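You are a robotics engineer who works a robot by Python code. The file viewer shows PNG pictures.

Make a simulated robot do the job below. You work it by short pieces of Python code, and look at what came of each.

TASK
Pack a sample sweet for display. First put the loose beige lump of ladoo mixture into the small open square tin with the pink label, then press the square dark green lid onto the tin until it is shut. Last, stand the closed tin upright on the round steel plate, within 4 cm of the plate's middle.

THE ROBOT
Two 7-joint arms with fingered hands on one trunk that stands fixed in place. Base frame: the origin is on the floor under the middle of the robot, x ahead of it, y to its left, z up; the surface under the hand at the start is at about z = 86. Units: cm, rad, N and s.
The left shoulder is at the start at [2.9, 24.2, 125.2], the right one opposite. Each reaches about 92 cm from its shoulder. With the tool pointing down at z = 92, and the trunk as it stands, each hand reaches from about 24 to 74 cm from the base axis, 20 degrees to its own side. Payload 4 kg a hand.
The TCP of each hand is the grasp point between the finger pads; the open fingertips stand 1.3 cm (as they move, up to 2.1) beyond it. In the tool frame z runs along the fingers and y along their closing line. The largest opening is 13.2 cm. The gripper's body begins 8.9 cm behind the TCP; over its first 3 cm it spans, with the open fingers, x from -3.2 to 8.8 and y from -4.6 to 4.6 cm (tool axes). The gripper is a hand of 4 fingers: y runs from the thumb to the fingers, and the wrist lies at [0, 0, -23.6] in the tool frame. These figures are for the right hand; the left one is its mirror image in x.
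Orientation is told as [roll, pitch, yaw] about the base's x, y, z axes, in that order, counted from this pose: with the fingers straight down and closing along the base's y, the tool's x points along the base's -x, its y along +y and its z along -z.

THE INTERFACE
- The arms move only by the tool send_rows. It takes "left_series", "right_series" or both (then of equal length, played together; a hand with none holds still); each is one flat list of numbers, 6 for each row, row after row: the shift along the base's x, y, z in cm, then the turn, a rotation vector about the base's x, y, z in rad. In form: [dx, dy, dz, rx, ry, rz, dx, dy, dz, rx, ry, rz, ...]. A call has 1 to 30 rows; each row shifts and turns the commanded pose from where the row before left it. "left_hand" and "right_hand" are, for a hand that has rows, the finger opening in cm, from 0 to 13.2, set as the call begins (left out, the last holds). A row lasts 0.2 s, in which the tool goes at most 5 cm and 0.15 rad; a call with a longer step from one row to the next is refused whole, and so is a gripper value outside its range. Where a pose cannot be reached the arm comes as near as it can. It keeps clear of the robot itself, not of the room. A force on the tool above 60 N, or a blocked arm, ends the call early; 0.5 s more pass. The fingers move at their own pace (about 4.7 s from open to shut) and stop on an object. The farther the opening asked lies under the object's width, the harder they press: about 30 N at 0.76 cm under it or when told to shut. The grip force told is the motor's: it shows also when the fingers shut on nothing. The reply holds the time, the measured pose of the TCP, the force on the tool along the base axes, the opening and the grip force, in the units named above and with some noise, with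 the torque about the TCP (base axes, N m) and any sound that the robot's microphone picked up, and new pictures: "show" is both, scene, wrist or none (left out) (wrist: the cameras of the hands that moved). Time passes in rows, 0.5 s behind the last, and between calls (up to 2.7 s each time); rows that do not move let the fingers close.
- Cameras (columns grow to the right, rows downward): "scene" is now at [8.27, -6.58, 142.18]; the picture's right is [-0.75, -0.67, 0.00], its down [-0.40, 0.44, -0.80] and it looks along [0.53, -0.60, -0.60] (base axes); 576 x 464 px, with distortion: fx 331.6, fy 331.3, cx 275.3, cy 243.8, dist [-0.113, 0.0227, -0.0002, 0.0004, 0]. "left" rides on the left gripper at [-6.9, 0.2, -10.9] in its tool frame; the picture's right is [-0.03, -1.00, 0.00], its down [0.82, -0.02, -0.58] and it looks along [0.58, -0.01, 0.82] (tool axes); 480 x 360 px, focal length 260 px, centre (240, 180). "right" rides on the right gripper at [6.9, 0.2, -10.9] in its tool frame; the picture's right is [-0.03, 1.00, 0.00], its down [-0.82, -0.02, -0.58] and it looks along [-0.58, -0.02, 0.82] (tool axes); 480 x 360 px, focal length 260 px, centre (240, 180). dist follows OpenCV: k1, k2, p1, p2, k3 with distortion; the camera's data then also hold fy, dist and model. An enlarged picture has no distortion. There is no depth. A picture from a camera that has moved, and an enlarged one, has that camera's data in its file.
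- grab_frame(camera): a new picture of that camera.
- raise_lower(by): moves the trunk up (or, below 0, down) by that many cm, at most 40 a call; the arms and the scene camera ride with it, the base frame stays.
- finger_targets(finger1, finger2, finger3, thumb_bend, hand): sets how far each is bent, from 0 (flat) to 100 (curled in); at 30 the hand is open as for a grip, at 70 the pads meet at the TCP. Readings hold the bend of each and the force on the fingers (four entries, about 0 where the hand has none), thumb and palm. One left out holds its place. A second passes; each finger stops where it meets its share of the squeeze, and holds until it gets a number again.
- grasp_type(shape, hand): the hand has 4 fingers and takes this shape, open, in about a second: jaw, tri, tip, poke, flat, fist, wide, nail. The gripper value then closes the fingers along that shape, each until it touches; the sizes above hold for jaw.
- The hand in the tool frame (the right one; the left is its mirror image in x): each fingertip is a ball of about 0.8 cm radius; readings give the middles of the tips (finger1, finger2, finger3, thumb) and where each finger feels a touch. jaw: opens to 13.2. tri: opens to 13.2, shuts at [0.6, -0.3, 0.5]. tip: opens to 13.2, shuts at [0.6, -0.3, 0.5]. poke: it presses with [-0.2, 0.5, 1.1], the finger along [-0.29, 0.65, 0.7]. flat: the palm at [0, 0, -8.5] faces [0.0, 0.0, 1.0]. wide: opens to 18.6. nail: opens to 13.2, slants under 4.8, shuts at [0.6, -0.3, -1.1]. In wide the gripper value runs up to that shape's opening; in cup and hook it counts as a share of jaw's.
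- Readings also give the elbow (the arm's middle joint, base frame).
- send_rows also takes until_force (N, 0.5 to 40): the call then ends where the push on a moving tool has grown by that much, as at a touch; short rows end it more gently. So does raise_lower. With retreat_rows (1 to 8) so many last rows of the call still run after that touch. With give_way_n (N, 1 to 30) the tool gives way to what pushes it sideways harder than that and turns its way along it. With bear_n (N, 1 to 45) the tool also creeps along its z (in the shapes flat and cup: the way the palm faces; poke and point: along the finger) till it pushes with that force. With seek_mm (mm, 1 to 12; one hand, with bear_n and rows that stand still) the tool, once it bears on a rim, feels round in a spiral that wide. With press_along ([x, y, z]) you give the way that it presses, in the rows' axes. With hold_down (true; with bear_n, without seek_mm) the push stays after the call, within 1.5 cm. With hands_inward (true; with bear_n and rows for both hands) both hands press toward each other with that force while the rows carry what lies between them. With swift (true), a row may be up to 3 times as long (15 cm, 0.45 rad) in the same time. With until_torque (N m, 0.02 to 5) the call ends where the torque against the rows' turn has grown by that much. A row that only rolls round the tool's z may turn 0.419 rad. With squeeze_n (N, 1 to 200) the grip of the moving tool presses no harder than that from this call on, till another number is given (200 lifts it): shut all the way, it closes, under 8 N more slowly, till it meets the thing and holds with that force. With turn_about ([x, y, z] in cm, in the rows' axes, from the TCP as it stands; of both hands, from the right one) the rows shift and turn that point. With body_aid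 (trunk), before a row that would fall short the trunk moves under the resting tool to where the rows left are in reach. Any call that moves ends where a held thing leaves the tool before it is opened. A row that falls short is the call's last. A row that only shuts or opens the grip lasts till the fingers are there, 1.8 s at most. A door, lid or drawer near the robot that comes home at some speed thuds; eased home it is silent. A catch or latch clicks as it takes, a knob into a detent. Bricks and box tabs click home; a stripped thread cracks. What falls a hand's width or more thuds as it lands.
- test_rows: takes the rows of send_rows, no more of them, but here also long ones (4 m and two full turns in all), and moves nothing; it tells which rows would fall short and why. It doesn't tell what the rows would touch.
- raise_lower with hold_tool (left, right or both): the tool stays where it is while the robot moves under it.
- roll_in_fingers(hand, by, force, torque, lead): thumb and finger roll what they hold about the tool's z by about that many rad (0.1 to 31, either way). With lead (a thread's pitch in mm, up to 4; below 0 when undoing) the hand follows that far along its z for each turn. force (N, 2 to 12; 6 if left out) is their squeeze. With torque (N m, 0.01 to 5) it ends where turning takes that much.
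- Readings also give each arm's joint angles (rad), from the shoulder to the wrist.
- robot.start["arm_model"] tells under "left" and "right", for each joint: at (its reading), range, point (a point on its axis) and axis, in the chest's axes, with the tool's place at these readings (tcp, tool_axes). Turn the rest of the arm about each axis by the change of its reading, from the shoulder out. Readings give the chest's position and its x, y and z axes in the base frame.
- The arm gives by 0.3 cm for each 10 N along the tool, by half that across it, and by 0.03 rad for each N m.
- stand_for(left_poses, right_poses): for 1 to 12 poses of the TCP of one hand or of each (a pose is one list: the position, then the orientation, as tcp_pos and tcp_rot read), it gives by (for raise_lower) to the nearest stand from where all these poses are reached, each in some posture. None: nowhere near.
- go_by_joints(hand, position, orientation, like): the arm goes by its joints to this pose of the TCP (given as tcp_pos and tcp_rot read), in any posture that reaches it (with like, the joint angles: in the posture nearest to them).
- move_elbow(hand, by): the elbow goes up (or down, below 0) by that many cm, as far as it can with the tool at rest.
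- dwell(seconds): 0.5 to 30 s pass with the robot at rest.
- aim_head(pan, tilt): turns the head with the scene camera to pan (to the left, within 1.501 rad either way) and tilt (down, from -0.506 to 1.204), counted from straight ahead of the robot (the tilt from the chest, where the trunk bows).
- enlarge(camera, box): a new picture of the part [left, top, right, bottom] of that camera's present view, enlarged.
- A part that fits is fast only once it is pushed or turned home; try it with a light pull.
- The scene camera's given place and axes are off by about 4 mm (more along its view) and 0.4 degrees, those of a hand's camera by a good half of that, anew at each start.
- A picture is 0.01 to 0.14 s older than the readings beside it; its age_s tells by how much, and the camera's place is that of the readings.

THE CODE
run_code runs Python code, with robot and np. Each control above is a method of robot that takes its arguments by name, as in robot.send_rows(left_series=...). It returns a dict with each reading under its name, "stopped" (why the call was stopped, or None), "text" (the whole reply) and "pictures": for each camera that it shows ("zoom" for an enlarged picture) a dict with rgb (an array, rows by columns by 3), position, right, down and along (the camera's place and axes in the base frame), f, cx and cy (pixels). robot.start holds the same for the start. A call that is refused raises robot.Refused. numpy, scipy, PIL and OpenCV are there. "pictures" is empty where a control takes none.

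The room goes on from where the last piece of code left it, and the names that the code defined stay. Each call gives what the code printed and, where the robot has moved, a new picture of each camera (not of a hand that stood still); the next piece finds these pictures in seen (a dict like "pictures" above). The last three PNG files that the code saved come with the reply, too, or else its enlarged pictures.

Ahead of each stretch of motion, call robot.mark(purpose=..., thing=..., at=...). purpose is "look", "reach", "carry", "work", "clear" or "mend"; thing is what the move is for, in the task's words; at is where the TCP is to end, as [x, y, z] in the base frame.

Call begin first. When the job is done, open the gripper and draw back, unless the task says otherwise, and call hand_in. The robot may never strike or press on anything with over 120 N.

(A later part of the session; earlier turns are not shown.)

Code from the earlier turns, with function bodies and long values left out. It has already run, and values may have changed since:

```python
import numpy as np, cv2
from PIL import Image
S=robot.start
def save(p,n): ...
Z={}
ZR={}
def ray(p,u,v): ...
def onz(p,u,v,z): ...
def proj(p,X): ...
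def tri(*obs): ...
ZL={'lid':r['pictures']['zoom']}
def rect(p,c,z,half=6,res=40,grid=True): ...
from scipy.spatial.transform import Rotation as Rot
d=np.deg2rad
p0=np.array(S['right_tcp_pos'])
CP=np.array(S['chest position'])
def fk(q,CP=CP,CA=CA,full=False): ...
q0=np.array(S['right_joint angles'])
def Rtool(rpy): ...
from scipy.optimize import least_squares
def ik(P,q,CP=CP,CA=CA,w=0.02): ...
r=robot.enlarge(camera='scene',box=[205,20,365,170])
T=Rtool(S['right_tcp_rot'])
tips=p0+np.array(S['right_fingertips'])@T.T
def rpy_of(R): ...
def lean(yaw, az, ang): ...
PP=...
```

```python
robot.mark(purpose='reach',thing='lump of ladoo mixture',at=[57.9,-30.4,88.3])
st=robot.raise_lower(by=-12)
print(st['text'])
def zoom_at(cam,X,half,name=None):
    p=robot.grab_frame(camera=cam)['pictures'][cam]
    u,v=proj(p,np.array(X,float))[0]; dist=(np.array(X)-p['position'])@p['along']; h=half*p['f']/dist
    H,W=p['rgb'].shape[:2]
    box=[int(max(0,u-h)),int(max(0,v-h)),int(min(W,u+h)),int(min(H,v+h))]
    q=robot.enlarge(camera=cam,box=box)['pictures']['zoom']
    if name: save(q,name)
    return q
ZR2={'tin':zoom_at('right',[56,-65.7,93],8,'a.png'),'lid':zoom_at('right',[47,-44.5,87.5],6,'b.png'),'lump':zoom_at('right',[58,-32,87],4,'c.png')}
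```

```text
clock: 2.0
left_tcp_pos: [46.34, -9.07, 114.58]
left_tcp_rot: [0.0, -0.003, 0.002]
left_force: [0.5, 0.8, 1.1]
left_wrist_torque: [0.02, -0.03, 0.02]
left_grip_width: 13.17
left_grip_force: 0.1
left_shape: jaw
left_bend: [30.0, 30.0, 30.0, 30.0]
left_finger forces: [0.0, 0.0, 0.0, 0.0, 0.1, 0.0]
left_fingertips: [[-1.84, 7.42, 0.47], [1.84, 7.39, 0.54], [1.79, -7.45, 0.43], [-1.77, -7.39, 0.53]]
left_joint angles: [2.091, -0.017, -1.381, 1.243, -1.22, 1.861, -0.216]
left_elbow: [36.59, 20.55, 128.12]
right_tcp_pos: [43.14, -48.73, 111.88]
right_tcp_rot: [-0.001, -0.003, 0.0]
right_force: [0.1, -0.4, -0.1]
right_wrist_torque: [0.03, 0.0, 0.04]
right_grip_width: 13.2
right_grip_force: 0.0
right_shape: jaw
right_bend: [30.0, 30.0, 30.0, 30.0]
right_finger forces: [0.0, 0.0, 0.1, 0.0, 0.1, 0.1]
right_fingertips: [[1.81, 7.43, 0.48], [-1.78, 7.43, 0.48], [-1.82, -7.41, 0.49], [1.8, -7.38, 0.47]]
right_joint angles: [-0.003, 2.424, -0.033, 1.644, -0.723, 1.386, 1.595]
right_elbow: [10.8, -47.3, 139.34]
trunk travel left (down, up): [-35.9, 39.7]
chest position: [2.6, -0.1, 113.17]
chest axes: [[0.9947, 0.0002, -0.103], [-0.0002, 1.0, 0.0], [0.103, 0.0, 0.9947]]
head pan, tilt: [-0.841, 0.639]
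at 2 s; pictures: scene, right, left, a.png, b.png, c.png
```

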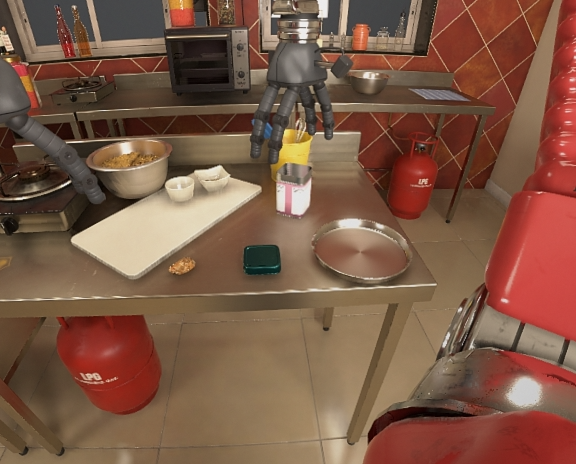

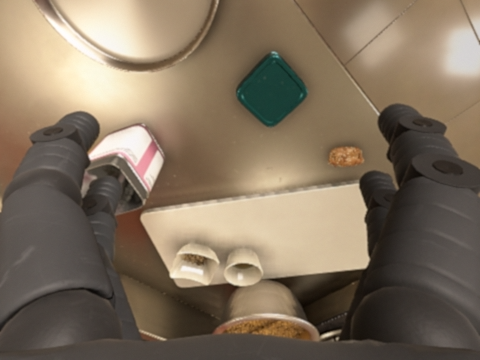

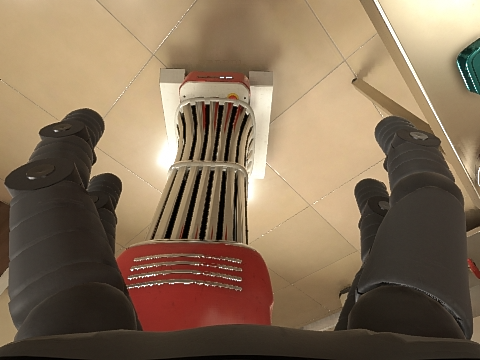

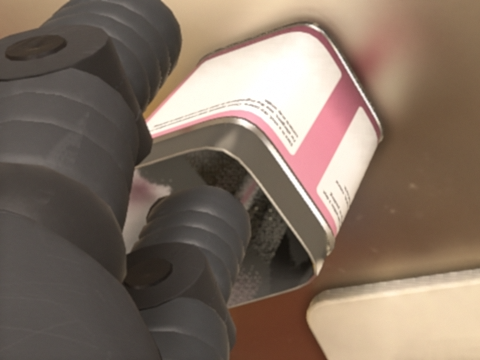

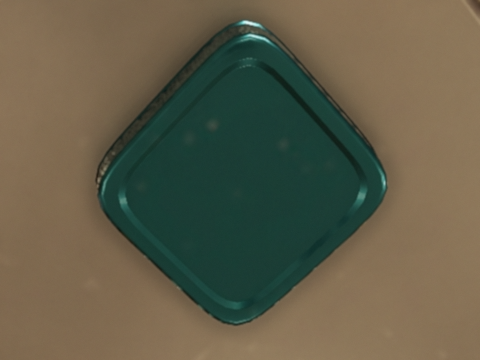

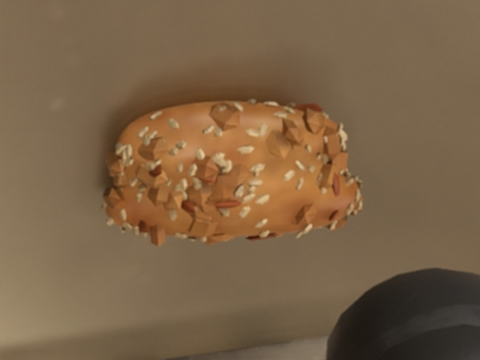

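```python
cmd={'p':np.array(st['right_tcp_pos'],float),'R':Rot.from_euler('xyz',st['right_tcp_rot'])}
from scipy.interpolate import PchipInterpolator, CubicSpline
def rows_to(way,rpy=None,step=3.5,rstep=0.13,n=None,rot_span=(0,1)):
    way=[cmd['p']]+[np.array(w,float) for w in np.atleast_2d(way)]
    W=np.array(way);L=np.r_[0,np.cumsum(np.maximum(np.linalg.norm(np.diff(W,axis=0),axis=1),1e-6))]
    f=PchipInterpolator(L/L[-1],W)
    R1=cmd['R'] if rpy is None else Rot.from_euler('xyz',rpy)
    rv=(R1*cmd['R'].inv()).as_rotvec()
    N=n or 2
    while True:
        t=np.linspace(0,1,N+1);s=0.35*t+0.65*(3*t*t-2*t**3)
        P=f(s);u=np.clip((s-rot_span[0])/(rot_span[1]-rot_span[0]),0,1)
        rows=np.hstack([np.diff(P,axis=0),np.diff(u)[:,None]*rv])
        if n or (np.linalg.norm(rows[:,:3],axis=1).max()<=step and np.linalg.norm(rows[:,3:],axis=1).max()<=rstep): break
        N+=1
    return rows,W[-1],R1
def brief(r):
    print('t',r['clock'],'stop',r['stopped'],'| pos',r['right_tcp_pos'],'rot',r['right_tcp_rot'],'F',r['right_force'],'T',r['right_wrist_torque'],'w',r['right_grip_width'],'gf',r['right_grip_force'],'ff',r['right_finger forces'])
def go(way,rpy=None,step=3.5,rstep=0.13,n=None,rot_span=(0,1),**kw):
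    global st
    rows,p,R=rows_to(way,rpy,step,rstep,n,rot_span)
    ser=[float(x) for x in rows.ravel()]
    t=robot.test_rows(right_series=ser)['text']
    if 'every row is in reach' not in t: print('NOT MOVED',t); raise RuntimeError(t)
    st=robot.send_rows(right_series=ser,**kw)
    if st['stopped']: cmd['p']=np.array(st['right_tcp_pos'],float);cmd['R']=Rot.from_euler('xyz',st['right_tcp_rot'])
    else: cmd['p']=p;cmd['R']=R
    brief(st);return st
print('lump',tri((ZR['lump'],229,186),(ZR2['lump'],208,171)),onz(ZR2['lump'],232,171,86.9),onz(ZR['lump'],246,188,86.9))
print('lid',tri((ZR['lid'],217,138),(ZR2['lid'],213,125)))
st=robot.finger_targets(finger1=54,thumb_bend=54,finger2=14,finger3=14,hand='right')
go([[54.5,-33.5,101],[57.8,-30.4,95]],[0,0,d(92)],squeeze_n=8)
print(st['text'])
```

```text
lump (array([ 57.29, -33.  ,  87.47]), [0.04, 0.04]) [ 57.666 -32.261  86.9  ] [ 57.601 -32.214  86.9  ]
lid (array([ 44.78, -45.64,  89.  ]), [0.0, 0.0])
t 8.3 stop None | pos [57.68, -30.41, 94.95] rot [0.002, 0.002, 1.605] F [-0.3, -0.1, 0.7] T [0.0, 0.01, 0.02] w 4.91 gf 0.0 ff [0.0, 0.0, 0.0, 0.0, 0.0, 0.1]
clock: 8.3
left_tcp_pos: [46.35, -9.02, 114.34]
left_tcp_rot: [0.0, 0.001, 0.002]
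left_force: [-0.9, -0.9, -1.4]
left_wrist_torque: [-0.02, 0.01, -0.01]
left_grip_width: 13.17
left_grip_force: 0.0
left_shape: jaw
left_bend: [30.0, 30.0, 30.0, 30.0]
left_finger forces: [0.0, 0.0, 0.0, 0.0, 0.0, 0.0]
left_fingertips: [[-1.84, 7.42, 0.47], [1.84, 7.39, 0.54], [1.79, -7.45, 0.43], [-1.77, -7.39, 0.53]]
left_joint angles: [2.089, -0.017, -1.382, 1.246, -1.22, 1.859, -0.215]
left_elbow: [36.87, 20.49, 127.99]
right_tcp_pos: [57.68, -30.41, 94.95]
right_tcp_rot: [0.002, 0.002, 1.605]
right_force: [-0.3, -0.1, 0.7]
right_wrist_torque: [0.0, 0.01, 0.02]
right_grip_width: 4.91
right_grip_force: 0.0
right_shape: fingers
right_bend: [54.0, 14.0, 14.0, 54.0]
right_finger forces: [0.0, 0.0, 0.0, 0.0, 0.0, 0.1]
right_fingertips: [[1.78, 3.47, 0.48], [-1.77, 9.05, -0.29], [-1.78, -9.03, -0.31], [1.81, -2.96, 0.3]]
right_joint angles: [-0.859, 2.461, 0.761, 1.518, -1.063, 1.244, 0.525]
right_elbow: [29.54, -44.74, 127.83]
right joints allow a turn about the tool's z of: [2.443, -3.491]
trunk travel left (down, up): [-35.9, 39.7]
chest position: [2.81, -0.05, 113.21]
chest axes: [[0.9946, 0.0001, -0.1038], [-0.0001, 1.0, 0.0], [0.1038, 0.0, 0.9946]]
head pan, tilt: [-0.841, 0.639]
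at 8 s; pictures: scene, right
```

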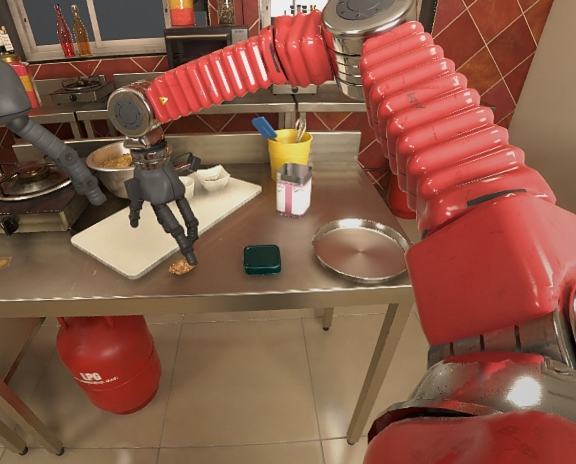

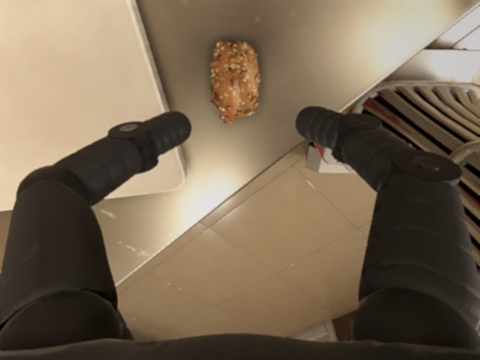

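```python
ZR3={'lump':zoom_at('right',[57.7,-32.2,87],4,'a.png')}
Z2={'hand':zoom_at('scene',[57.7,-31,96],13,'b.png'),'lump':zoom_at('scene',[57.7,-32.2,87],6,'c.png')}
print(robot.grab_frame(camera='right').keys())
```

```text
dict_keys(['stopped', 'text', 'taken', 'pictures'])
at 8 s; pictures: a.png, b.png, c.png
```

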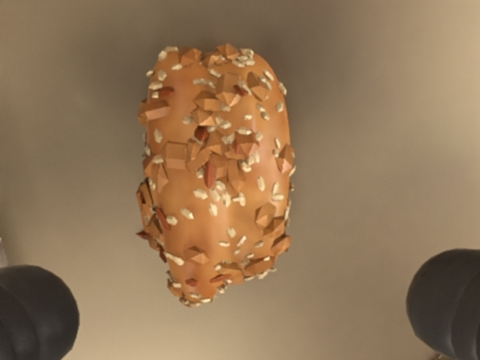

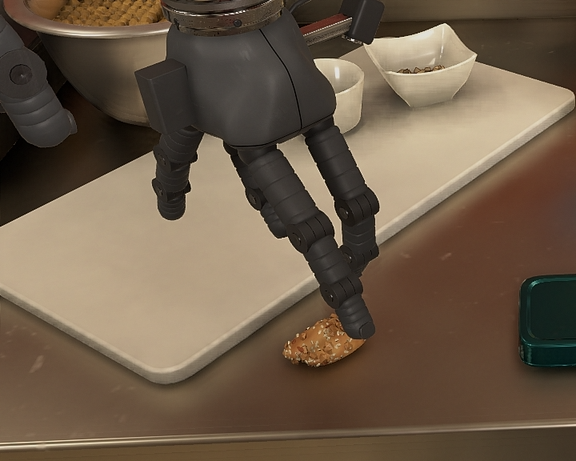

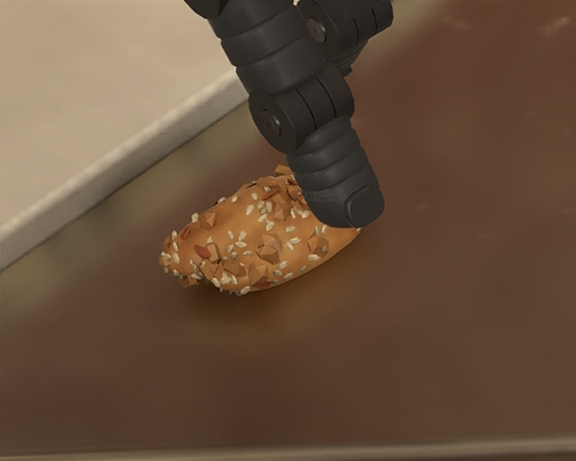

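```python
def toolcam(p,s):
    T=Rtool(s['right_tcp_rot']);o=np.array(s['right_tcp_pos'])
    q=dict(p);q['position']=T.T@(p['position']-o)
    for k in('right','down','along'):q[k]=T.T@p[k]
    return q
def onx(p,u,v,x):
    o,dd=ray(p,u,v);return o+dd*(x-o[0])/dd[0]
tc=toolcam(seen['right'],st)
print(tc['position'])
for u,v,x in [(128,128,2.7),(40,174,2.85),(365,122,2.7),(435,165,2.85),(175,128,1.8),(312,122,1.8)]: print((u,v),onx(tc,u,v,x))
for a,b in [((208,171),(245,146)),((227,203),(212,171)),((306,214),(197,256)),((226,115),(286,158)),((152,148),(259,87)),((336,184),(220,278)),((202,226),(176,153))]:
    print(tri((ZR2['lump'],*a),(ZR3['lump'],*b)))
Image.fromarray(np.hstack([rect(q,(58,-32),86.9,half=4,res=50) for q in (ZR['lump'],ZR2['lump'],ZR3['lump'])])).save('a.png')
print('board edge',[onz(seen['right'],u,v,86.7) for u,v in [(150,60),(163,105),(183,175)]])
```

```text
[  6.828  -0.035 -10.916]
(128, 128) [ 2.7   -4.576 -1.322]
(40, 174) [ 2.85  -5.835 -4.769]
(365, 122) [ 2.7    4.766 -1.279]
(435, 165) [ 2.85   5.324 -4.733]
(175, 128) [ 1.8   -3.263  0.64 ]
(312, 122) [1.8   3.324 0.972]
(array([ 57.59, -32.9 ,  87.02]), [0.06, 0.06])
(array([ 58.31, -32.41,  87.21]), [0.07, 0.07])
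(array([ 58.69, -30.51,  87.13]), [0.03, 0.03])
(array([ 56.63, -32.47,  86.25]), [0.07, 0.07])
(array([ 57.3 , -34.  ,  86.46]), [0.05, 0.05])
(array([ 58.15, -29.84,  86.75]), [0.03, 0.03])
(array([ 59.11, -32.71,  86.89]), [0.07, 0.07])
board edge [array([ 64.028, -33.69 ,  86.7  ]), array([ 63.645, -30.581,  86.7  ]), array([ 62.884, -24.261,  86.7  ])]
at 8 s; pictures: a.png
```

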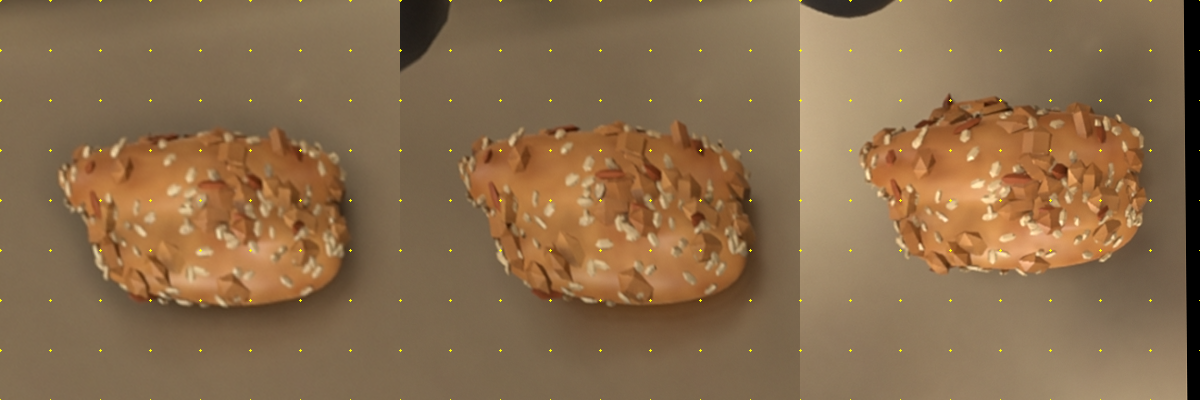

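```python
robot.mark(purpose='reach',thing='lump of ladoo mixture',at=[58.25,-30.35,87.0])
go([[58.2,-30.35,90],[58.25,-30.35,87.7]],step=2.0)
ZR4={'lump':zoom_at('right',[58.1,-32.2,86.5],5,'a.png')}
Z3={'lump':zoom_at('scene',[58.1,-32.2,87.5],7,'b.png')}
```

```text
t 9.7 stop None | pos [58.23, -30.54, 87.64] rot [0.0, 0.002, 1.603] F [-0.9, -0.9, 1.7] T [0.06, -0.15, -0.07] w 4.91 gf 1.0 ff [0.0, 0.0, 1.9, 0.1, 0.0, 0.0]
at 10 s; pictures: scene, right, a.png, b.png
```

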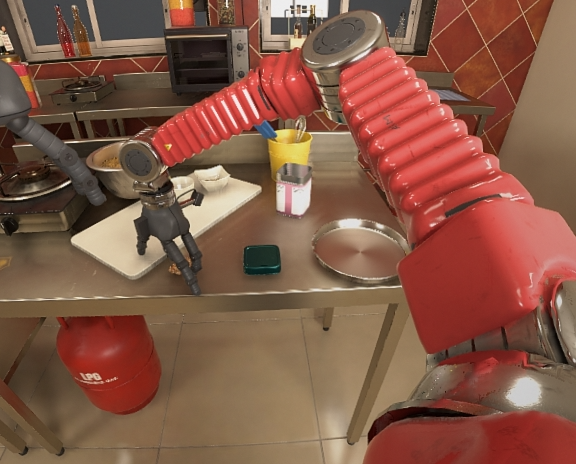

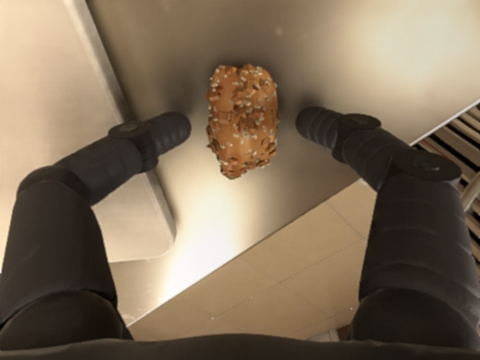

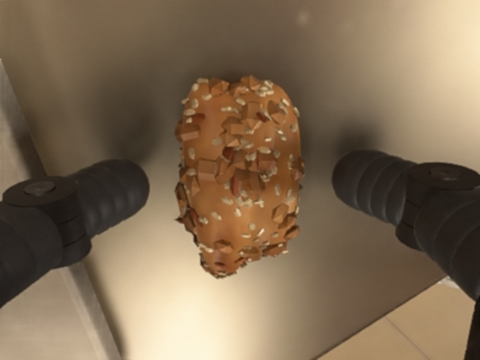

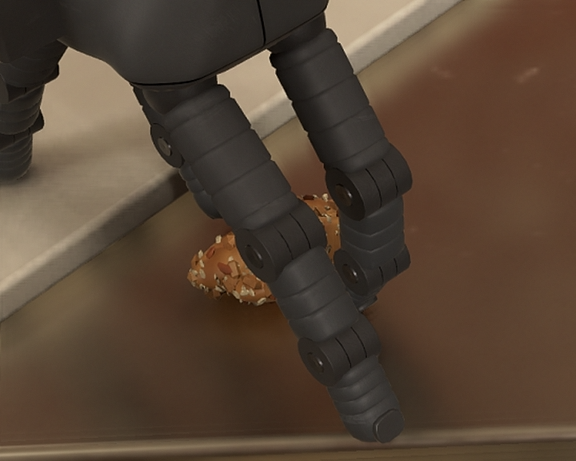

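```python
robot.mark(purpose='reach',thing='lump of ladoo mixture',at=[58.25,-30.4,87.35])
st=robot.finger_targets(finger3=3,hand='right');brief(st);print(st['right_fingertips'])
go([58.25,-30.35,87.4],n=2,until_force=3)
st=robot.finger_targets(finger1=66,thumb_bend=66,hand='right');brief(st);print(st['right_fingertips'],st['right_bend'])
print([l for l in st['text'].split('\n') if 'touch' in l or 'sound' in l])
ZR5={'lump':zoom_at('right',[58.1,-32.2,86.5],5,'a.png')}
```

```text
t 10.6 stop None | pos [58.18, -30.52, 87.4] rot [0.003, 0.002, 1.603] F [-0.6, -0.7, 0.2] T [-0.01, 0.0, 0.0] w 4.91 gf 0.0 ff [0.1, 0.0, 0.0, 0.1, 0.0, 0.1]
[[1.78, 3.47, 0.48], [-1.77, 9.05, -0.29], [-1.77, -9.78, -1.0], [1.81, -2.96, 0.3]]
t 11.9 stop stopped in row 2 (right hand): the force on the tool changed by as much as was asked; the commanded pose now lies on the row's line, as far along as the tool got | pos [58.28, -30.52, 87.47] rot [0.003, 0.002, 1.605] F [0.1, 0.7, 0.6] T [-0.03, 0.05, 0.04] w 4.83 gf 0.6 ff [1.3, 0.1, 0.0, 0.1, 0.1, 0.0]
t 13.2 stop None | pos [58.17, -30.47, 87.53] rot [0.006, 0.005, 1.603] F [-0.9, 0.3, 2.8] T [-0.06, 0.08, -0.04] w 2.95 gf 1.7 ff [2.8, 0.0, 0.0, 0.0, 0.1, 0.0]
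[[1.79, 3.3, 0.59], [-1.77, 9.05, -0.29], [-1.77, -9.78, -1.0], [1.76, -1.06, 0.16]] [55.0, 14.0, 6.0, 66.0]
['right_touch: [[1.68, 3.29, 1.53], -, -, -]']
at 13 s; pictures: scene, right, a.png
```

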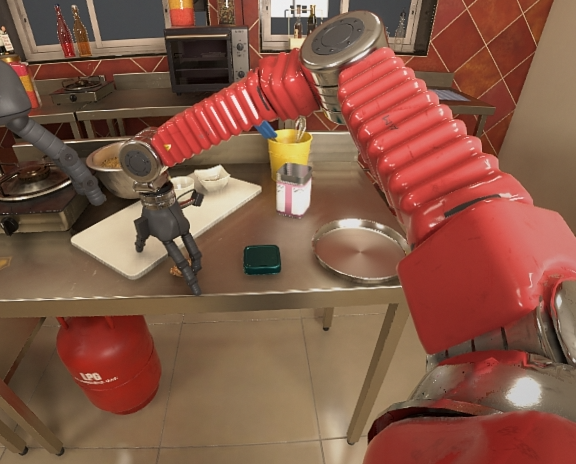

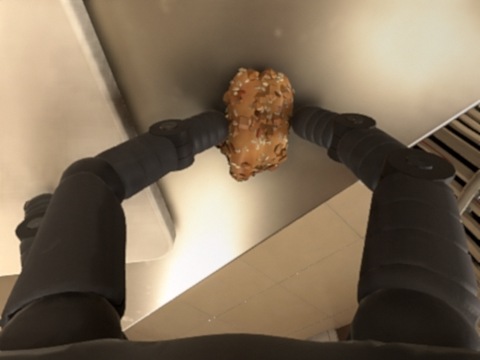

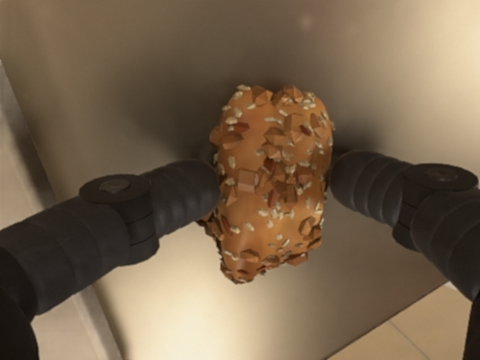

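```python
robot.mark(purpose='reach',thing='lump of ladoo mixture',at=[58.25,-30.5,87.68])
go(cmd['p']+[0,0,0.2],n=1)
st=robot.finger_targets(finger1=66,thumb_bend=68,hand='right');brief(st);print(st['right_fingertips'],st['right_bend'],st.get('right_touch'))
ZR5={'lump':zoom_at('right',[57.5,-32.2,86.5],5,'a.png')}
```

```text
t 13.9 stop None | pos [58.14, -30.53, 87.63] rot [0.004, 0.003, 1.603] F [0.6, -0.1, -0.6] T [0.01, 0.02, -0.01] w 2.85 gf 0.0 ff [0.0, 0.0, 0.1, 0.0, 0.0, 0.0]
t 15.1 stop None | pos [58.16, -30.51, 87.61] rot [0.004, 0.003, 1.603] F [-0.6, 0.0, 0.0] T [-0.02, 0.01, -0.03] w 1.76 gf 0.0 ff [0.0, 0.1, 0.1, 0.0, 0.0, 0.0]
[[1.86, 2.29, 0.66], [-1.77, 9.05, -0.29], [-1.77, -9.78, -1.0], [1.77, -0.9, 0.37]] [60.0, 14.0, 6.0, 68.0] None
at 15 s; pictures: scene, right, a.png
```

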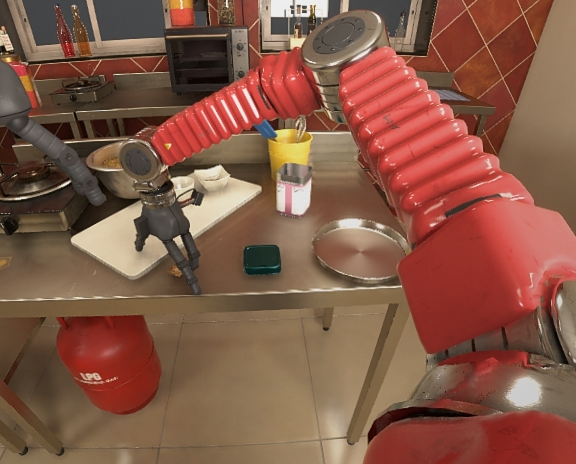

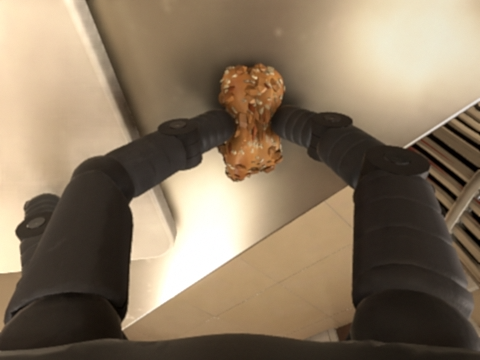

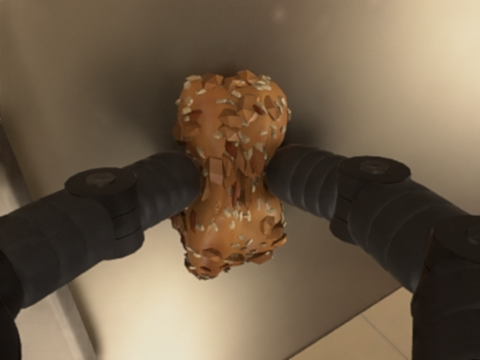

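```python
ZR6={'lump':zoom_at('right',[57.7,-32.2,87],3.3,'a.png')}
Z4={'lump':zoom_at('scene',[58.1,-31.8,87.3],5,'b.png')}
tc=toolcam(ZR5['lump'],st)
print(onx(tc,203,175,1.8),onx(tc,266,172,1.8))
```

```text
[ 1.8   -0.335  1.252] [1.8   1.434 1.362]
at 15 s; pictures: a.png, b.png
```

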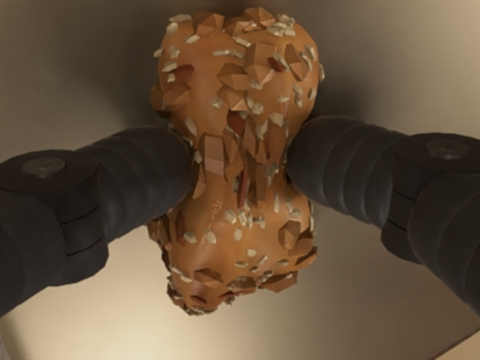

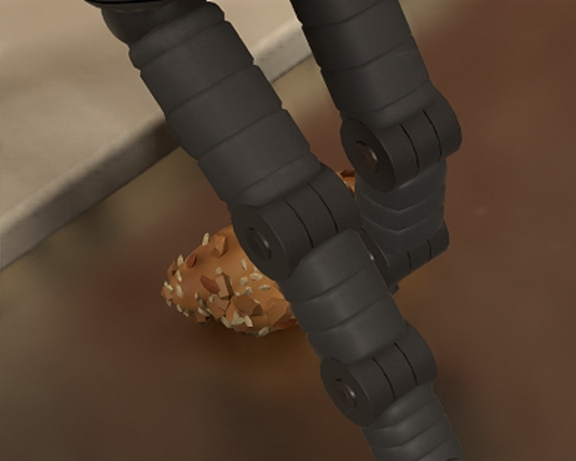

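```python
st=robot.finger_targets(finger1=61,hand='right');brief(st);print(st['right_fingertips'],st['right_bend'],st.get('right_touch'))
robot.mark(purpose='carry',thing='lump of ladoo mixture',at=[57.3,-64.5,96.3])
go([58.2,-30.6,91.0],n=5)
print(st['right_fingertips'],st['right_bend'])
ZR6={'lump':zoom_at('right',[57.7,-32.2,90],5,'a.png')}
Z4={'lump':zoom_at('scene',[58.1,-31.8,89],7,'b.png')}
```

```text
t 16.0 stop None | pos [58.16, -30.51, 87.61] rot [0.004, 0.003, 1.603] F [0.0, -0.4, 0.2] T [-0.01, -0.03, 0.01] w 1.83 gf 0.0 ff [0.1, 0.0, 0.1, 0.1, 0.0, 0.0]
[[1.74, 2.38, 0.62], [-1.77, 9.05, -0.29], [-1.77, -9.78, -1.0], [1.82, -0.99, 0.51]] [60.0, 14.0, 6.0, 69.0] None
t 17.0 stop stopped in row 4 (right hand): the held thing left the tool; the commanded pose is now the measured one | pos [58.25, -30.49, 89.77] rot [0.001, 0.004, 1.605] F [0.0, -0.2, -0.2] T [-0.01, 0.01, 0.01] w 1.77 gf 0.0 ff [0.1, 0.0, 0.1, 0.0, 0.1, 0.0]
[[1.83, 2.31, 0.48], [-1.77, 9.05, -0.29], [-1.77, -9.78, -1.0], [1.77, -0.87, 0.5]] [61.0, 14.0, 6.0, 69.0]
at 17 s; pictures: scene, right, a.png, b.png
```

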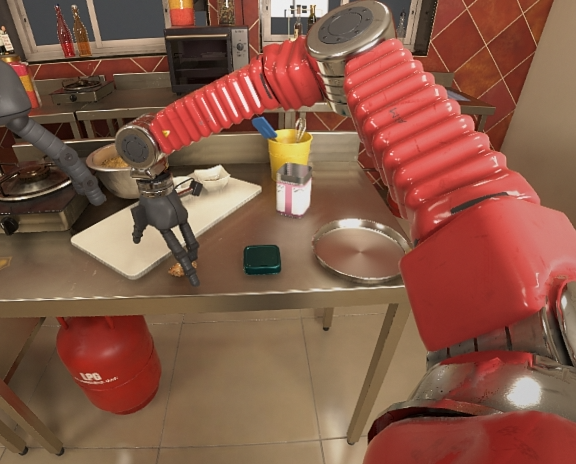

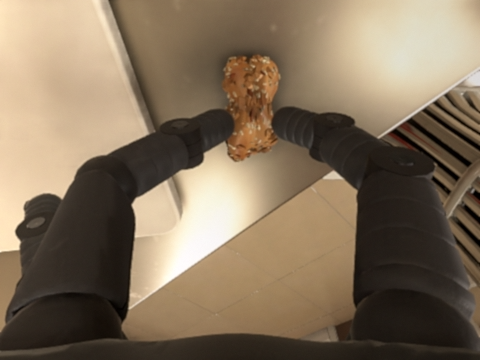

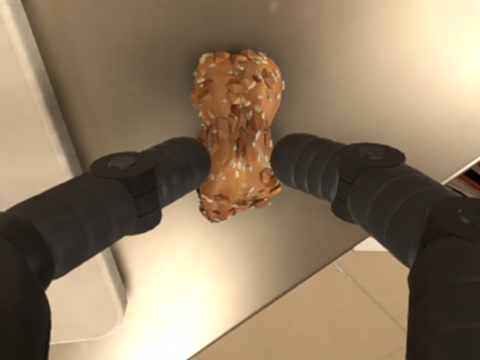

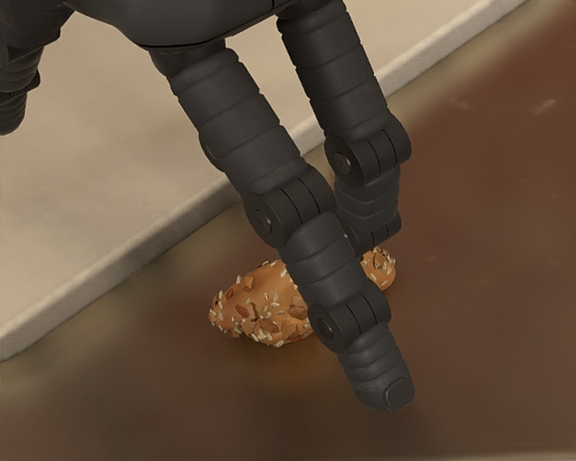

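```python
print(st['text'])
ZR7={'lump':zoom_at('right',[57.7,-32.2,87],3.8,'b.png')}
Image.fromarray(np.hstack([rect(q,(58,-32),87.0,half=4,res=50) for q in (ZR4['lump'],ZR5['lump'],ZR7['lump'])])).save('a.png')
Z5={'lump':zoom_at('scene',[58.1,-31.8,87.3],4,'c.png')}
```

```text
clock: 17.0
left_tcp_pos: [46.35, -9.02, 114.34]
left_tcp_rot: [0.0, 0.001, 0.002]
left_force: [0.4, 0.6, -0.2]
left_wrist_torque: [0.02, -0.01, -0.01]
left_grip_width: 13.17
left_grip_force: 0.2
left_shape: jaw
left_bend: [30.0, 30.0, 30.0, 30.0]
left_finger forces: [0.0, 0.1, 0.0, 0.0, 0.0, 0.0]
left_fingertips: [[-1.84, 7.42, 0.47], [1.84, 7.39, 0.54], [1.79, -7.45, 0.43], [-1.77, -7.39, 0.53]]
left_joint angles: [2.089, -0.016, -1.382, 1.246, -1.22, 1.859, -0.215]
left_elbow: [36.61, 20.42, 127.91]
right_tcp_pos: [58.25, -30.49, 89.77]
right_tcp_rot: [0.001, 0.004, 1.605]
right_force: [0.0, -0.2, -0.2]
right_wrist_torque: [-0.01, 0.01, 0.01]
right_grip_width: 1.77
right_grip_force: 0.0
right_shape: fingers
right_bend: [61.0, 14.0, 6.0, 69.0]
right_finger forces: [0.1, 0.0, 0.1, 0.0, 0.1, 0.0]
right_fingertips: [[1.83, 2.31, 0.48], [-1.77, 9.05, -0.29], [-1.77, -9.78, -1.0], [1.77, -0.87, 0.5]]
right_joint angles: [-0.948, 2.477, 0.737, 1.508, -1.096, 1.15, 0.532]
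right_elbow: [30.96, -44.38, 125.82]
right joints allow a turn about the tool's z of: [2.443, -3.491]
trunk travel left (down, up): [-35.9, 39.6]
chest position: [2.81, -0.05, 113.22]
chest axes: [[0.9946, -0.0001, -0.1037], [0.0001, 1.0, 0.0], [0.1037, 0.0, 0.9946]]
head pan, tilt: [-0.841, 0.639]
stopped in row 4 (right hand): the held thing left the tool; the commanded pose is now the measured one
at 17 s; pictures: b.png, a.png, c.png
```

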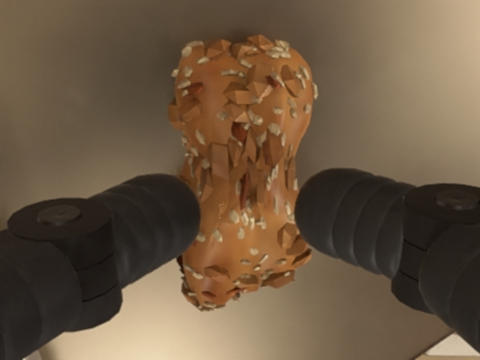

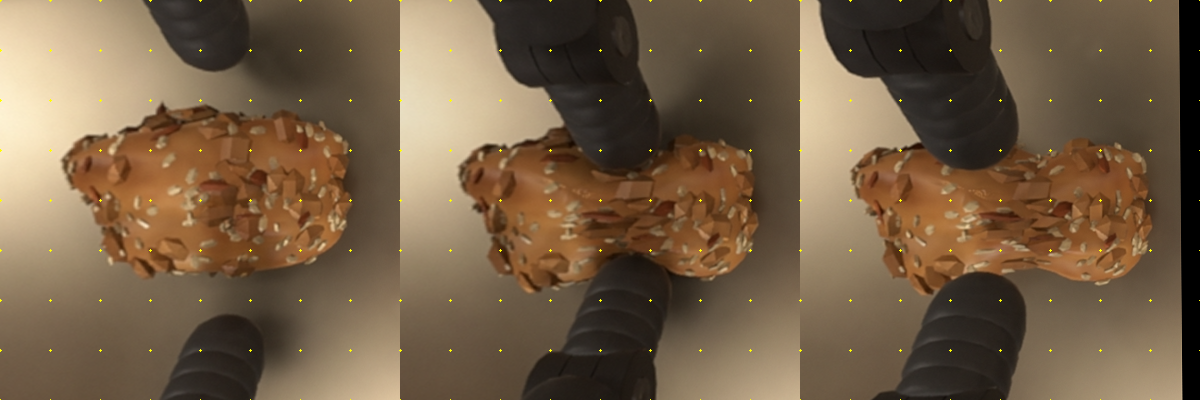

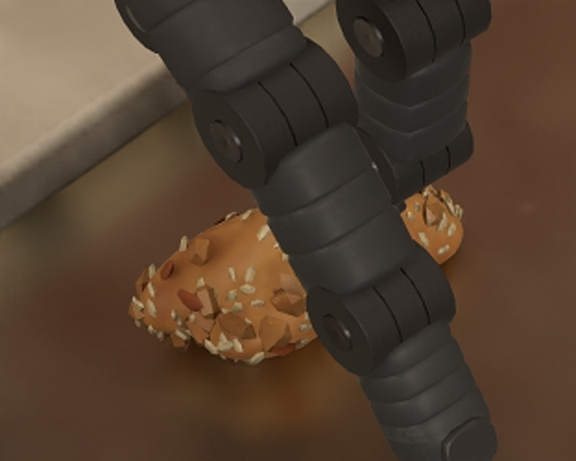

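```python
OBS={ # name: [(cam,pic,u,v)]
'A':[('R',ZR['lump'],229,186),('R',ZR2['lump'],208,171),('R',ZR3['lump'],245,146),('R',ZR4['lump'],266,162),('S',Z['lump'],303,211)],
'B':[('R',ZR['lump'],241,208),('R',ZR2['lump'],227,203),('R',ZR3['lump'],212,171),('R',ZR4['lump'],236,187),('S',Z['lump'],292,196)],
'C':[('R',ZR['lump'],296,216),('R',ZR2['lump'],306,214),('R',ZR3['lump'],197,256),('R',ZR4['lump'],224,249),('S',Z['lump'],240,231)],
'D':[('R',ZR['lump'],240,148),('R',ZR2['lump'],226,115),('R',ZR3['lump'],286,158),('R',ZR4['lump'],299,168),('S',Z['lump'],336,249)],
'E':[('R',ZR['lump'],315,216),('R',ZR2['lump'],335,216),('R',ZR3['lump'],191,282),('R',ZR4['lump'],220,267),('S',Z['lump'],221,244)],
'F':[('R',ZR['lump'],317,195),('R',ZR2['lump'],336,184),('R',ZR3['lump'],220,278),('R',ZR4['lump'],243,263),('S',Z['lump'],235,262)],
'tab1':[('R',ZR['lump'],124,77),('R',ZR2['lump'],59,17),('R',ZR4['lump'],305,18),('R',ZR5['lump'],279,15),('R',ZR6['lump'],273,6),('S',Z['lump'],430,210)],
'l1':[('R',ZR['lid'],217,138),('R',ZR2['lid'],213,125),('L',ZL['lid'],342,239),('S',Z['lid'],348,222)],
'l2':[('R',ZR['lid'],272,154),('R',ZR2['lid'],283,144),('L',ZL['lid'],297,220),('S',Z['lid'],297,245)],
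'l3':[('R',ZR['lid'],199,149),('R',ZR2['lid'],189,138),('L',ZL['lid'],362,229),('S',Z['lid'],352,207)],
}
KNOWN=[('S',Z['hand'],u,v,X) for (u,v),X in zip([(221,421),(173,405),(334,344),(379,356)],tips)]
FIXZ={'tab1':86.0}
CAL={c:np.zeros(6) for c in 'RLS'}
def cal(p,c,x=None):
    x=CAL[c] if x is None else x
    A=np.array([p['right'],p['down'],p['along']]).T
    q=dict(p);q['position']=p['position']+A@x[:3]
    B=A@Rot.from_rotvec(x[3:]).as_matrix()
    q['right'],q['down'],q['along']=B.T
    return q
def BA():
    names=list(OBS)
    X0=np.array([tri(*[(p,u,v) for c,p,u,v in OBS[n]])[0] for n in names])
    sg={'R':np.r_[[.2]*3,[d(.2)]*3],'L':np.r_[[.2]*3,[d(.2)]*3],'S':np.r_[.35,.35,.6,[d(.35)]*3]}
    def res(c,p,u,v,X,C):
        q=cal(p,c,C[c]);dist=np.linalg.norm(X-q['position'])
        return (proj(q,X)[0]-[u,v])/np.hypot(1.5,p['f']*np.hypot(0.001,0.03/dist))
    def f(x):
        C={c:x[6*i:6*i+6] for i,c in enumerate('RLS')};X=x[18:].reshape(-1,3);r=[C[c]/sg[c] for c in 'RLS']
        for n,Xi in zip(names,X):
            for c,p,u,v in OBS[n]: r.append(res(c,p,u,v,Xi,C))
            if n in FIXZ: r.append([(Xi[2]-FIXZ[n])/0.05])
        for c,p,u,v,Xi in KNOWN: r.append(res(c,p,u,v,Xi,C)/1.5)
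        return np.concatenate(r)
    s=least_squares(f,np.r_[np.zeros(18),X0.ravel()],loss='soft_l1')
    for i,c in enumerate('RLS'): CAL[c]=s.x[6*i:6*i+6];print(c,CAL[c][:3],np.rad2deg(CAL[c][3:]))
    print('rms',np.sqrt(np.mean(s.fun**2)))
    return dict(zip(names,s.x[18:].reshape(-1,3)))
PT=BA()
for n in PT: print(n,PT[n])
```

```text
R [ 0.109  0.3   -0.175] [-0.183  0.055  0.064]
L [ 0.116 -0.033 -0.109] [0.065 0.198 0.016]
S [ 0.209  0.026 -0.511] [0.014 0.265 0.361]
rms 3.3601433604978124
A [ 57.484 -32.922  87.992]
B [ 58.153 -32.489  88.34 ]
C [ 58.497 -30.64   88.23 ]
D [ 56.523 -32.527  87.292]
E [ 58.612 -29.977  88.118]
F [ 57.968 -29.968  87.854]
tab1 [ 56.478 -35.892  85.983]
l1 [ 45.349 -45.386  87.987]
l2 [ 46.025 -43.092  87.954]
l3 [ 45.762 -46.129  87.934]
at 17 s; pictures: none, as the robot has not moved
```

```python
def resid():
  for n in OBS:
    print(n,[(c,((proj(cal(p,c),PT[n])[0]-[u,v])*np.linalg.norm(PT[n]-p['position'])/p['f']).round(2).tolist()) for c,p,u,v in OBS[n]])
  print([((proj(cal(p,c),X)[0]-[u,v])*np.linalg.norm(X-p['position'])/p['f']).round(2).tolist() for c,p,u,v,X in KNOWN])
resid()
T=Rtool(st['right_tcp_rot']);tp=np.array(st['right_tcp_pos'])+np.array(st['right_fingertips'])@T.T
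im=ZR7['lump']['rgb'].copy()
for q,col in ((ZR7['lump'],(255,0,0)),(cal(ZR7['lump'],'R'),(0,255,0))):
    for X in tp[[0,3]]:
        u,v=proj(q,X)[0];cv2.circle(im,(int(u),int(v)),int(0.8*q['f']/((X-q['position'])@q['along'])),col,1)
Image.fromarray(im).resize((960,720)).save('a.png')
```

```text
A [('R', [-0.07, -0.03]), ('R', [0.04, -0.02]), ('R', [0.01, -0.02]), ('R', [-0.1, 0.08]), ('S', [0.64, -0.03])]
B [('R', [-0.04, 0.02]), ('R', [0.04, 0.03]), ('R', [0.03, -0.01]), ('R', [-0.04, 0.01]), ('S', [0.13, 0.1])]
C [('R', [-0.05, -0.01]), ('R', [0.07, -0.02]), ('R', [0.03, -0.03]), ('R', [-0.07, 0.01]), ('S', [-0.04, -0.03])]
D [('R', [-0.06, -0.0]), ('R', [0.01, -0.01]), ('R', [0.05, -0.03]), ('R', [-0.07, 0.05]), ('S', [-0.01, -0.0])]
E [('R', [-0.06, 0.03]), ('R', [0.03, -0.04]), ('R', [0.07, -0.02]), ('R', [-0.07, 0.01]), ('S', [-0.08, -0.03])]
F [('R', [-0.07, 0.0]), ('R', [0.08, -0.03]), ('R', [0.05, -0.01]), ('R', [-0.07, -0.01]), ('S', [-0.08, -0.06])]
tab1 [('R', [0.04, 1.97]), ('R', [-0.09, 1.66]), ('R', [-0.03, -0.0]), ('R', [0.09, 0.1]), ('R', [0.08, -0.05]), ('S', [0.02, 0.28])]
l1 [('R', [-0.0, 0.03]), ('R', [-0.0, -0.04]), ('L', [-0.01, -0.01]), ('S', [-0.02, -0.03])]
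l2 [('R', [-0.03, 0.01]), ('R', [0.01, -0.02]), ('L', [0.01, 0.01]), ('S', [-0.05, -0.0])]
l3 [('R', [-0.0, 0.02]), ('R', [0.01, -0.02]), ('L', [0.02, -0.01]), ('S', [0.01, 0.02])]
[[-0.04, 0.07], [0.03, 0.06], [0.08, -0.09], [0.08, -0.11]]
at 17 s; pictures: a.png
```

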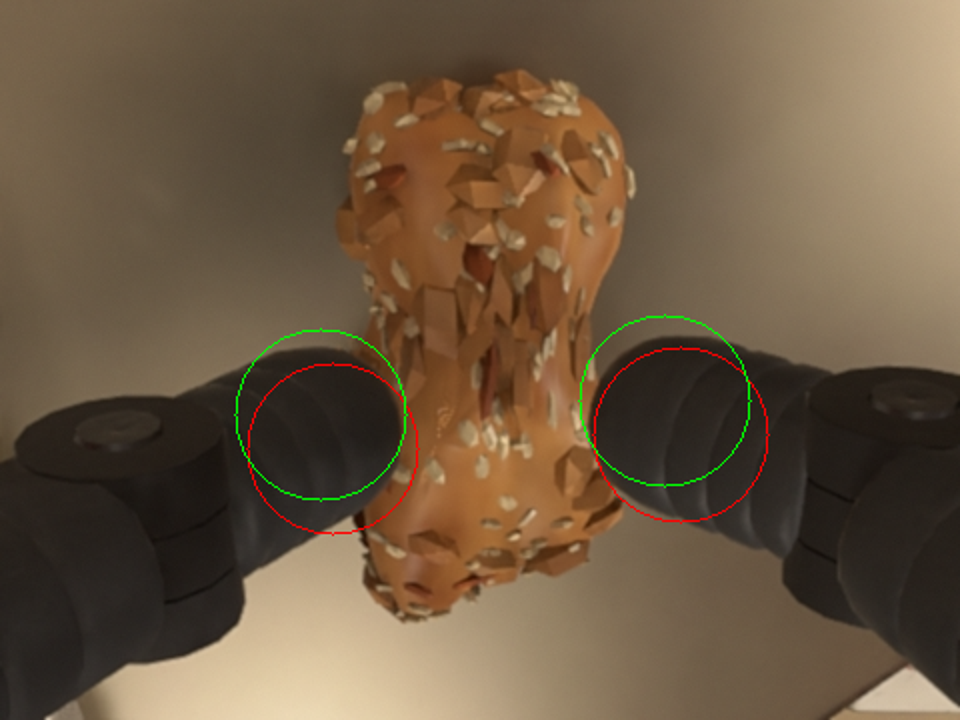

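```python
OBS['A']=OBS['A'][:4]
OBS['tab1'][0]=('R',ZR['lump'],128,142);OBS['tab1'][1]=('R',ZR2['lump'],57,104)
OBS['tab1']=OBS['tab1'][:5]
KNOWN+=[('R',ZR7['lump'],162,217,tp[3]),('R',ZR7['lump'],340.5,211.5,tp[0])]
PT=BA()
for n in PT: print(n,PT[n])
resid()
Image.fromarray(np.hstack([rect(cal(q,'R'),(58,-32),87.1,half=4,res=60) for q in (ZR4['lump'],ZR7['lump'])])).save('a.png')
```

```text
R [0.028 0.043 0.067] [-0.253  0.064  0.075]
L [ 0.081 -0.052 -0.093] [ 0.077  0.138 -0.004]
S [ 0.305  0.065 -0.819] [-0.049  0.226  0.133]
rms 0.6396803495882377
A [ 57.529 -32.967  87.584]
B [ 58.227 -32.497  87.869]
C [ 58.574 -30.635  87.769]
D [ 56.584 -32.54   86.834]
E [ 58.688 -29.971  87.663]
F [ 58.039 -29.96   87.393]
tab1 [ 56.648 -35.979  86.003]
l1 [ 45.316 -45.461  87.698]
l2 [ 45.996 -43.166  87.649]
l3 [ 45.729 -46.204  87.649]
A [('R', [-0.08, -0.01]), ('R', [0.02, -0.01]), ('R', [0.04, -0.03]), ('R', [-0.08, 0.07])]
B [('R', [-0.03, 0.04]), ('R', [0.03, 0.04]), ('R', [0.04, 0.0]), ('R', [-0.03, -0.0]), ('S', [0.17, 0.14])]
C [('R', [-0.03, 0.01]), ('R', [0.07, -0.01]), ('R', [0.04, -0.02]), ('R', [-0.07, -0.0]), ('S', [-0.01, -0.01])]
D [('R', [-0.05, 0.01]), ('R', [0.01, -0.0]), ('R', [0.06, -0.02]), ('R', [-0.07, 0.05]), ('S', [0.02, 0.02])]
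E [('R', [-0.04, 0.05]), ('R', [0.03, -0.03]), ('R', [0.08, -0.01]), ('R', [-0.06, -0.01]), ('S', [-0.04, -0.02])]
F [('R', [-0.05, 0.02]), ('R', [0.08, -0.02]), ('R', [0.06, -0.0]), ('R', [-0.07, -0.03]), ('S', [-0.04, -0.05])]
tab1 [('R', [-0.07, 0.03]), ('R', [-0.0, -0.02]), ('R', [-0.08, 0.0]), ('R', [0.04, 0.11]), ('R', [0.03, -0.06])]
l1 [('R', [-0.0, 0.01]), ('R', [-0.0, -0.03]), ('L', [-0.01, -0.01]), ('S', [-0.03, -0.03])]
l2 [('R', [-0.04, 0.0]), ('R', [0.01, -0.01]), ('L', [0.0, 0.0]), ('S', [-0.04, -0.01])]
l3 [('R', [-0.0, 0.01]), ('R', [0.01, -0.01]), ('L', [0.02, -0.0]), ('S', [0.01, 0.02])]
[[-0.04, 0.04], [0.05, 0.03], [0.09, -0.08], [0.07, -0.09], [0.02, 0.02], [-0.03, -0.01]]
at 17 s; pictures: a.png
```

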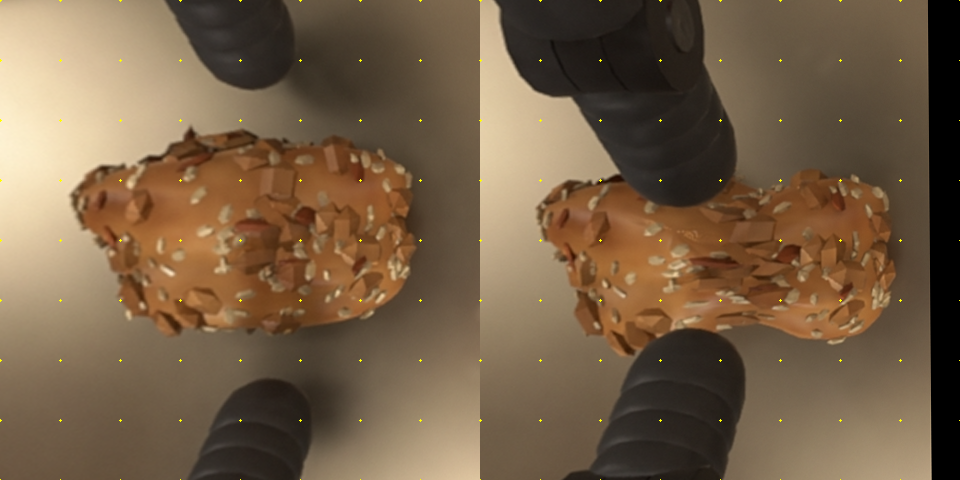

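```python
robot.mark(purpose='mend',thing='lump of ladoo mixture',at=[57.65,-32.2,87.55])
go([57.7,-32.1,89.4],[0,0,d(92)],n=9,right_hand=4.6,squeeze_n=20)
print(st['right_shape'],st['right_fingertips'],st['right_bend'])
ZR8={'lump':zoom_at('right',[57.7,-32.2,87],5,'a.png')}
Z5={'lump':zoom_at('scene',[58.1,-31.8,88.3],6,'c.png')}
```

```text
t 19.2 stop None | pos [57.74, -32.24, 89.4] rot [0.003, 0.004, 1.603] F [0.0, 0.5, -0.1] T [0.0, 0.0, 0.02] w 4.59 gf 0.0 ff [0.1, 0.0, 0.0, 0.0, 0.0, 0.0]
jaw [[1.83, 2.98, 0.49], [-1.87, 3.14, 0.51], [-1.83, -3.15, 0.51], [1.77, -2.97, 0.49]] [57.0, 56.0, 56.0, 56.0]
at 19 s; pictures: scene, right, a.png, c.png
```

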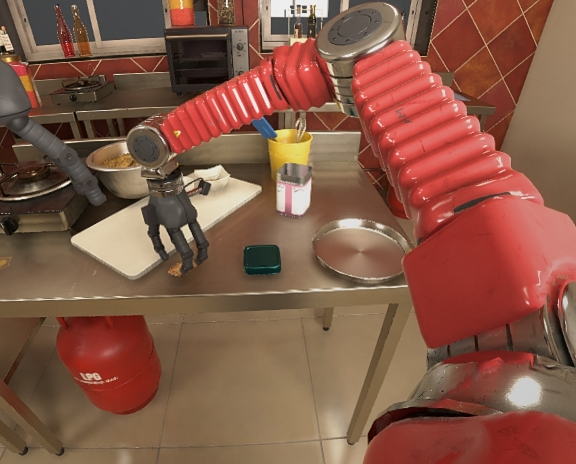

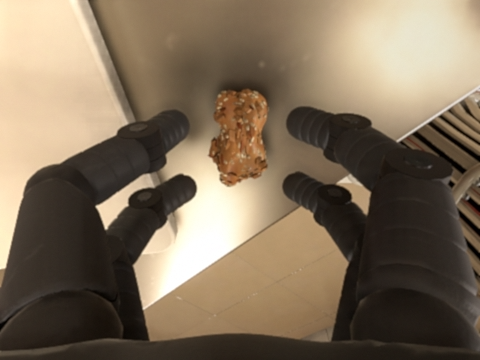

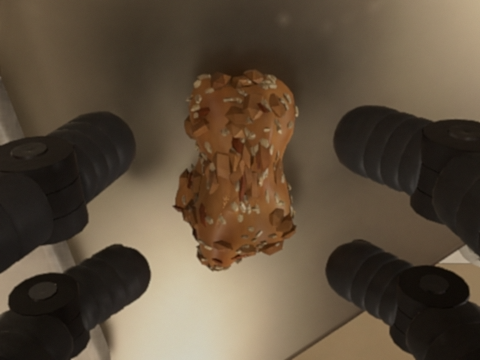

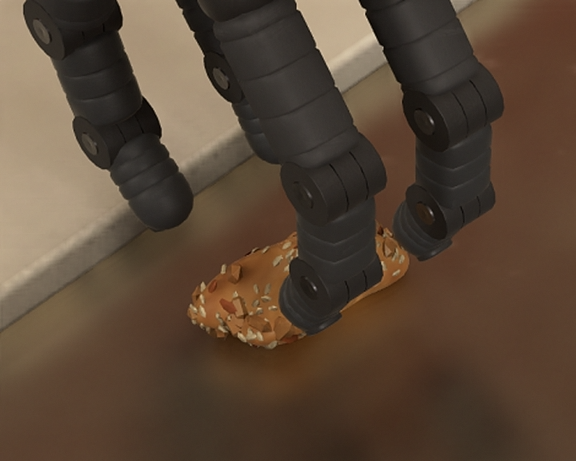

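```python
go([57.7,-32.05,87.55],n=4)
ZR9={'lump':zoom_at('right',[57.7,-32.2,87],4,'a.png')}
st=robot.send_rows(right_series=[0.]*6*5,right_hand=1.8,squeeze_n=12);brief(st)
print(st['right_fingertips'],st['right_bend'],st.get('right_touch'))
ZR10={'lump':zoom_at('right',[57.7,-32.2,87],4,'b.png')}
Z5={'lump':zoom_at('scene',[58.1,-31.8,88],5,'c.png')}
```

```text
t 20.4 stop None | pos [57.73, -32.05, 87.59] rot [0.003, 0.004, 1.603] F [-0.3, -0.6, 0.3] T [-0.02, 0.02, 0.0] w 4.57 gf 0.1 ff [0.0, 0.1, 0.0, 0.0, 0.1, 0.1]
t 22.9 stop None | pos [57.65, -32.03, 87.53] rot [0.003, 0.004, 1.605] F [-0.3, 0.9, 1.7] T [-0.01, -0.04, 0.0] w 0.83 gf 1.1 ff [0.0, 0.0, 0.1, 0.0, 0.0, 0.0]
[[1.79, 1.22, 0.49], [-1.79, 1.09, 0.56], [-1.71, -1.03, 0.45], [1.81, -1.17, 0.5]] [68.0, 68.0, 68.0, 68.0] None
at 23 s; pictures: scene, right, a.png, b.png, c.png
```

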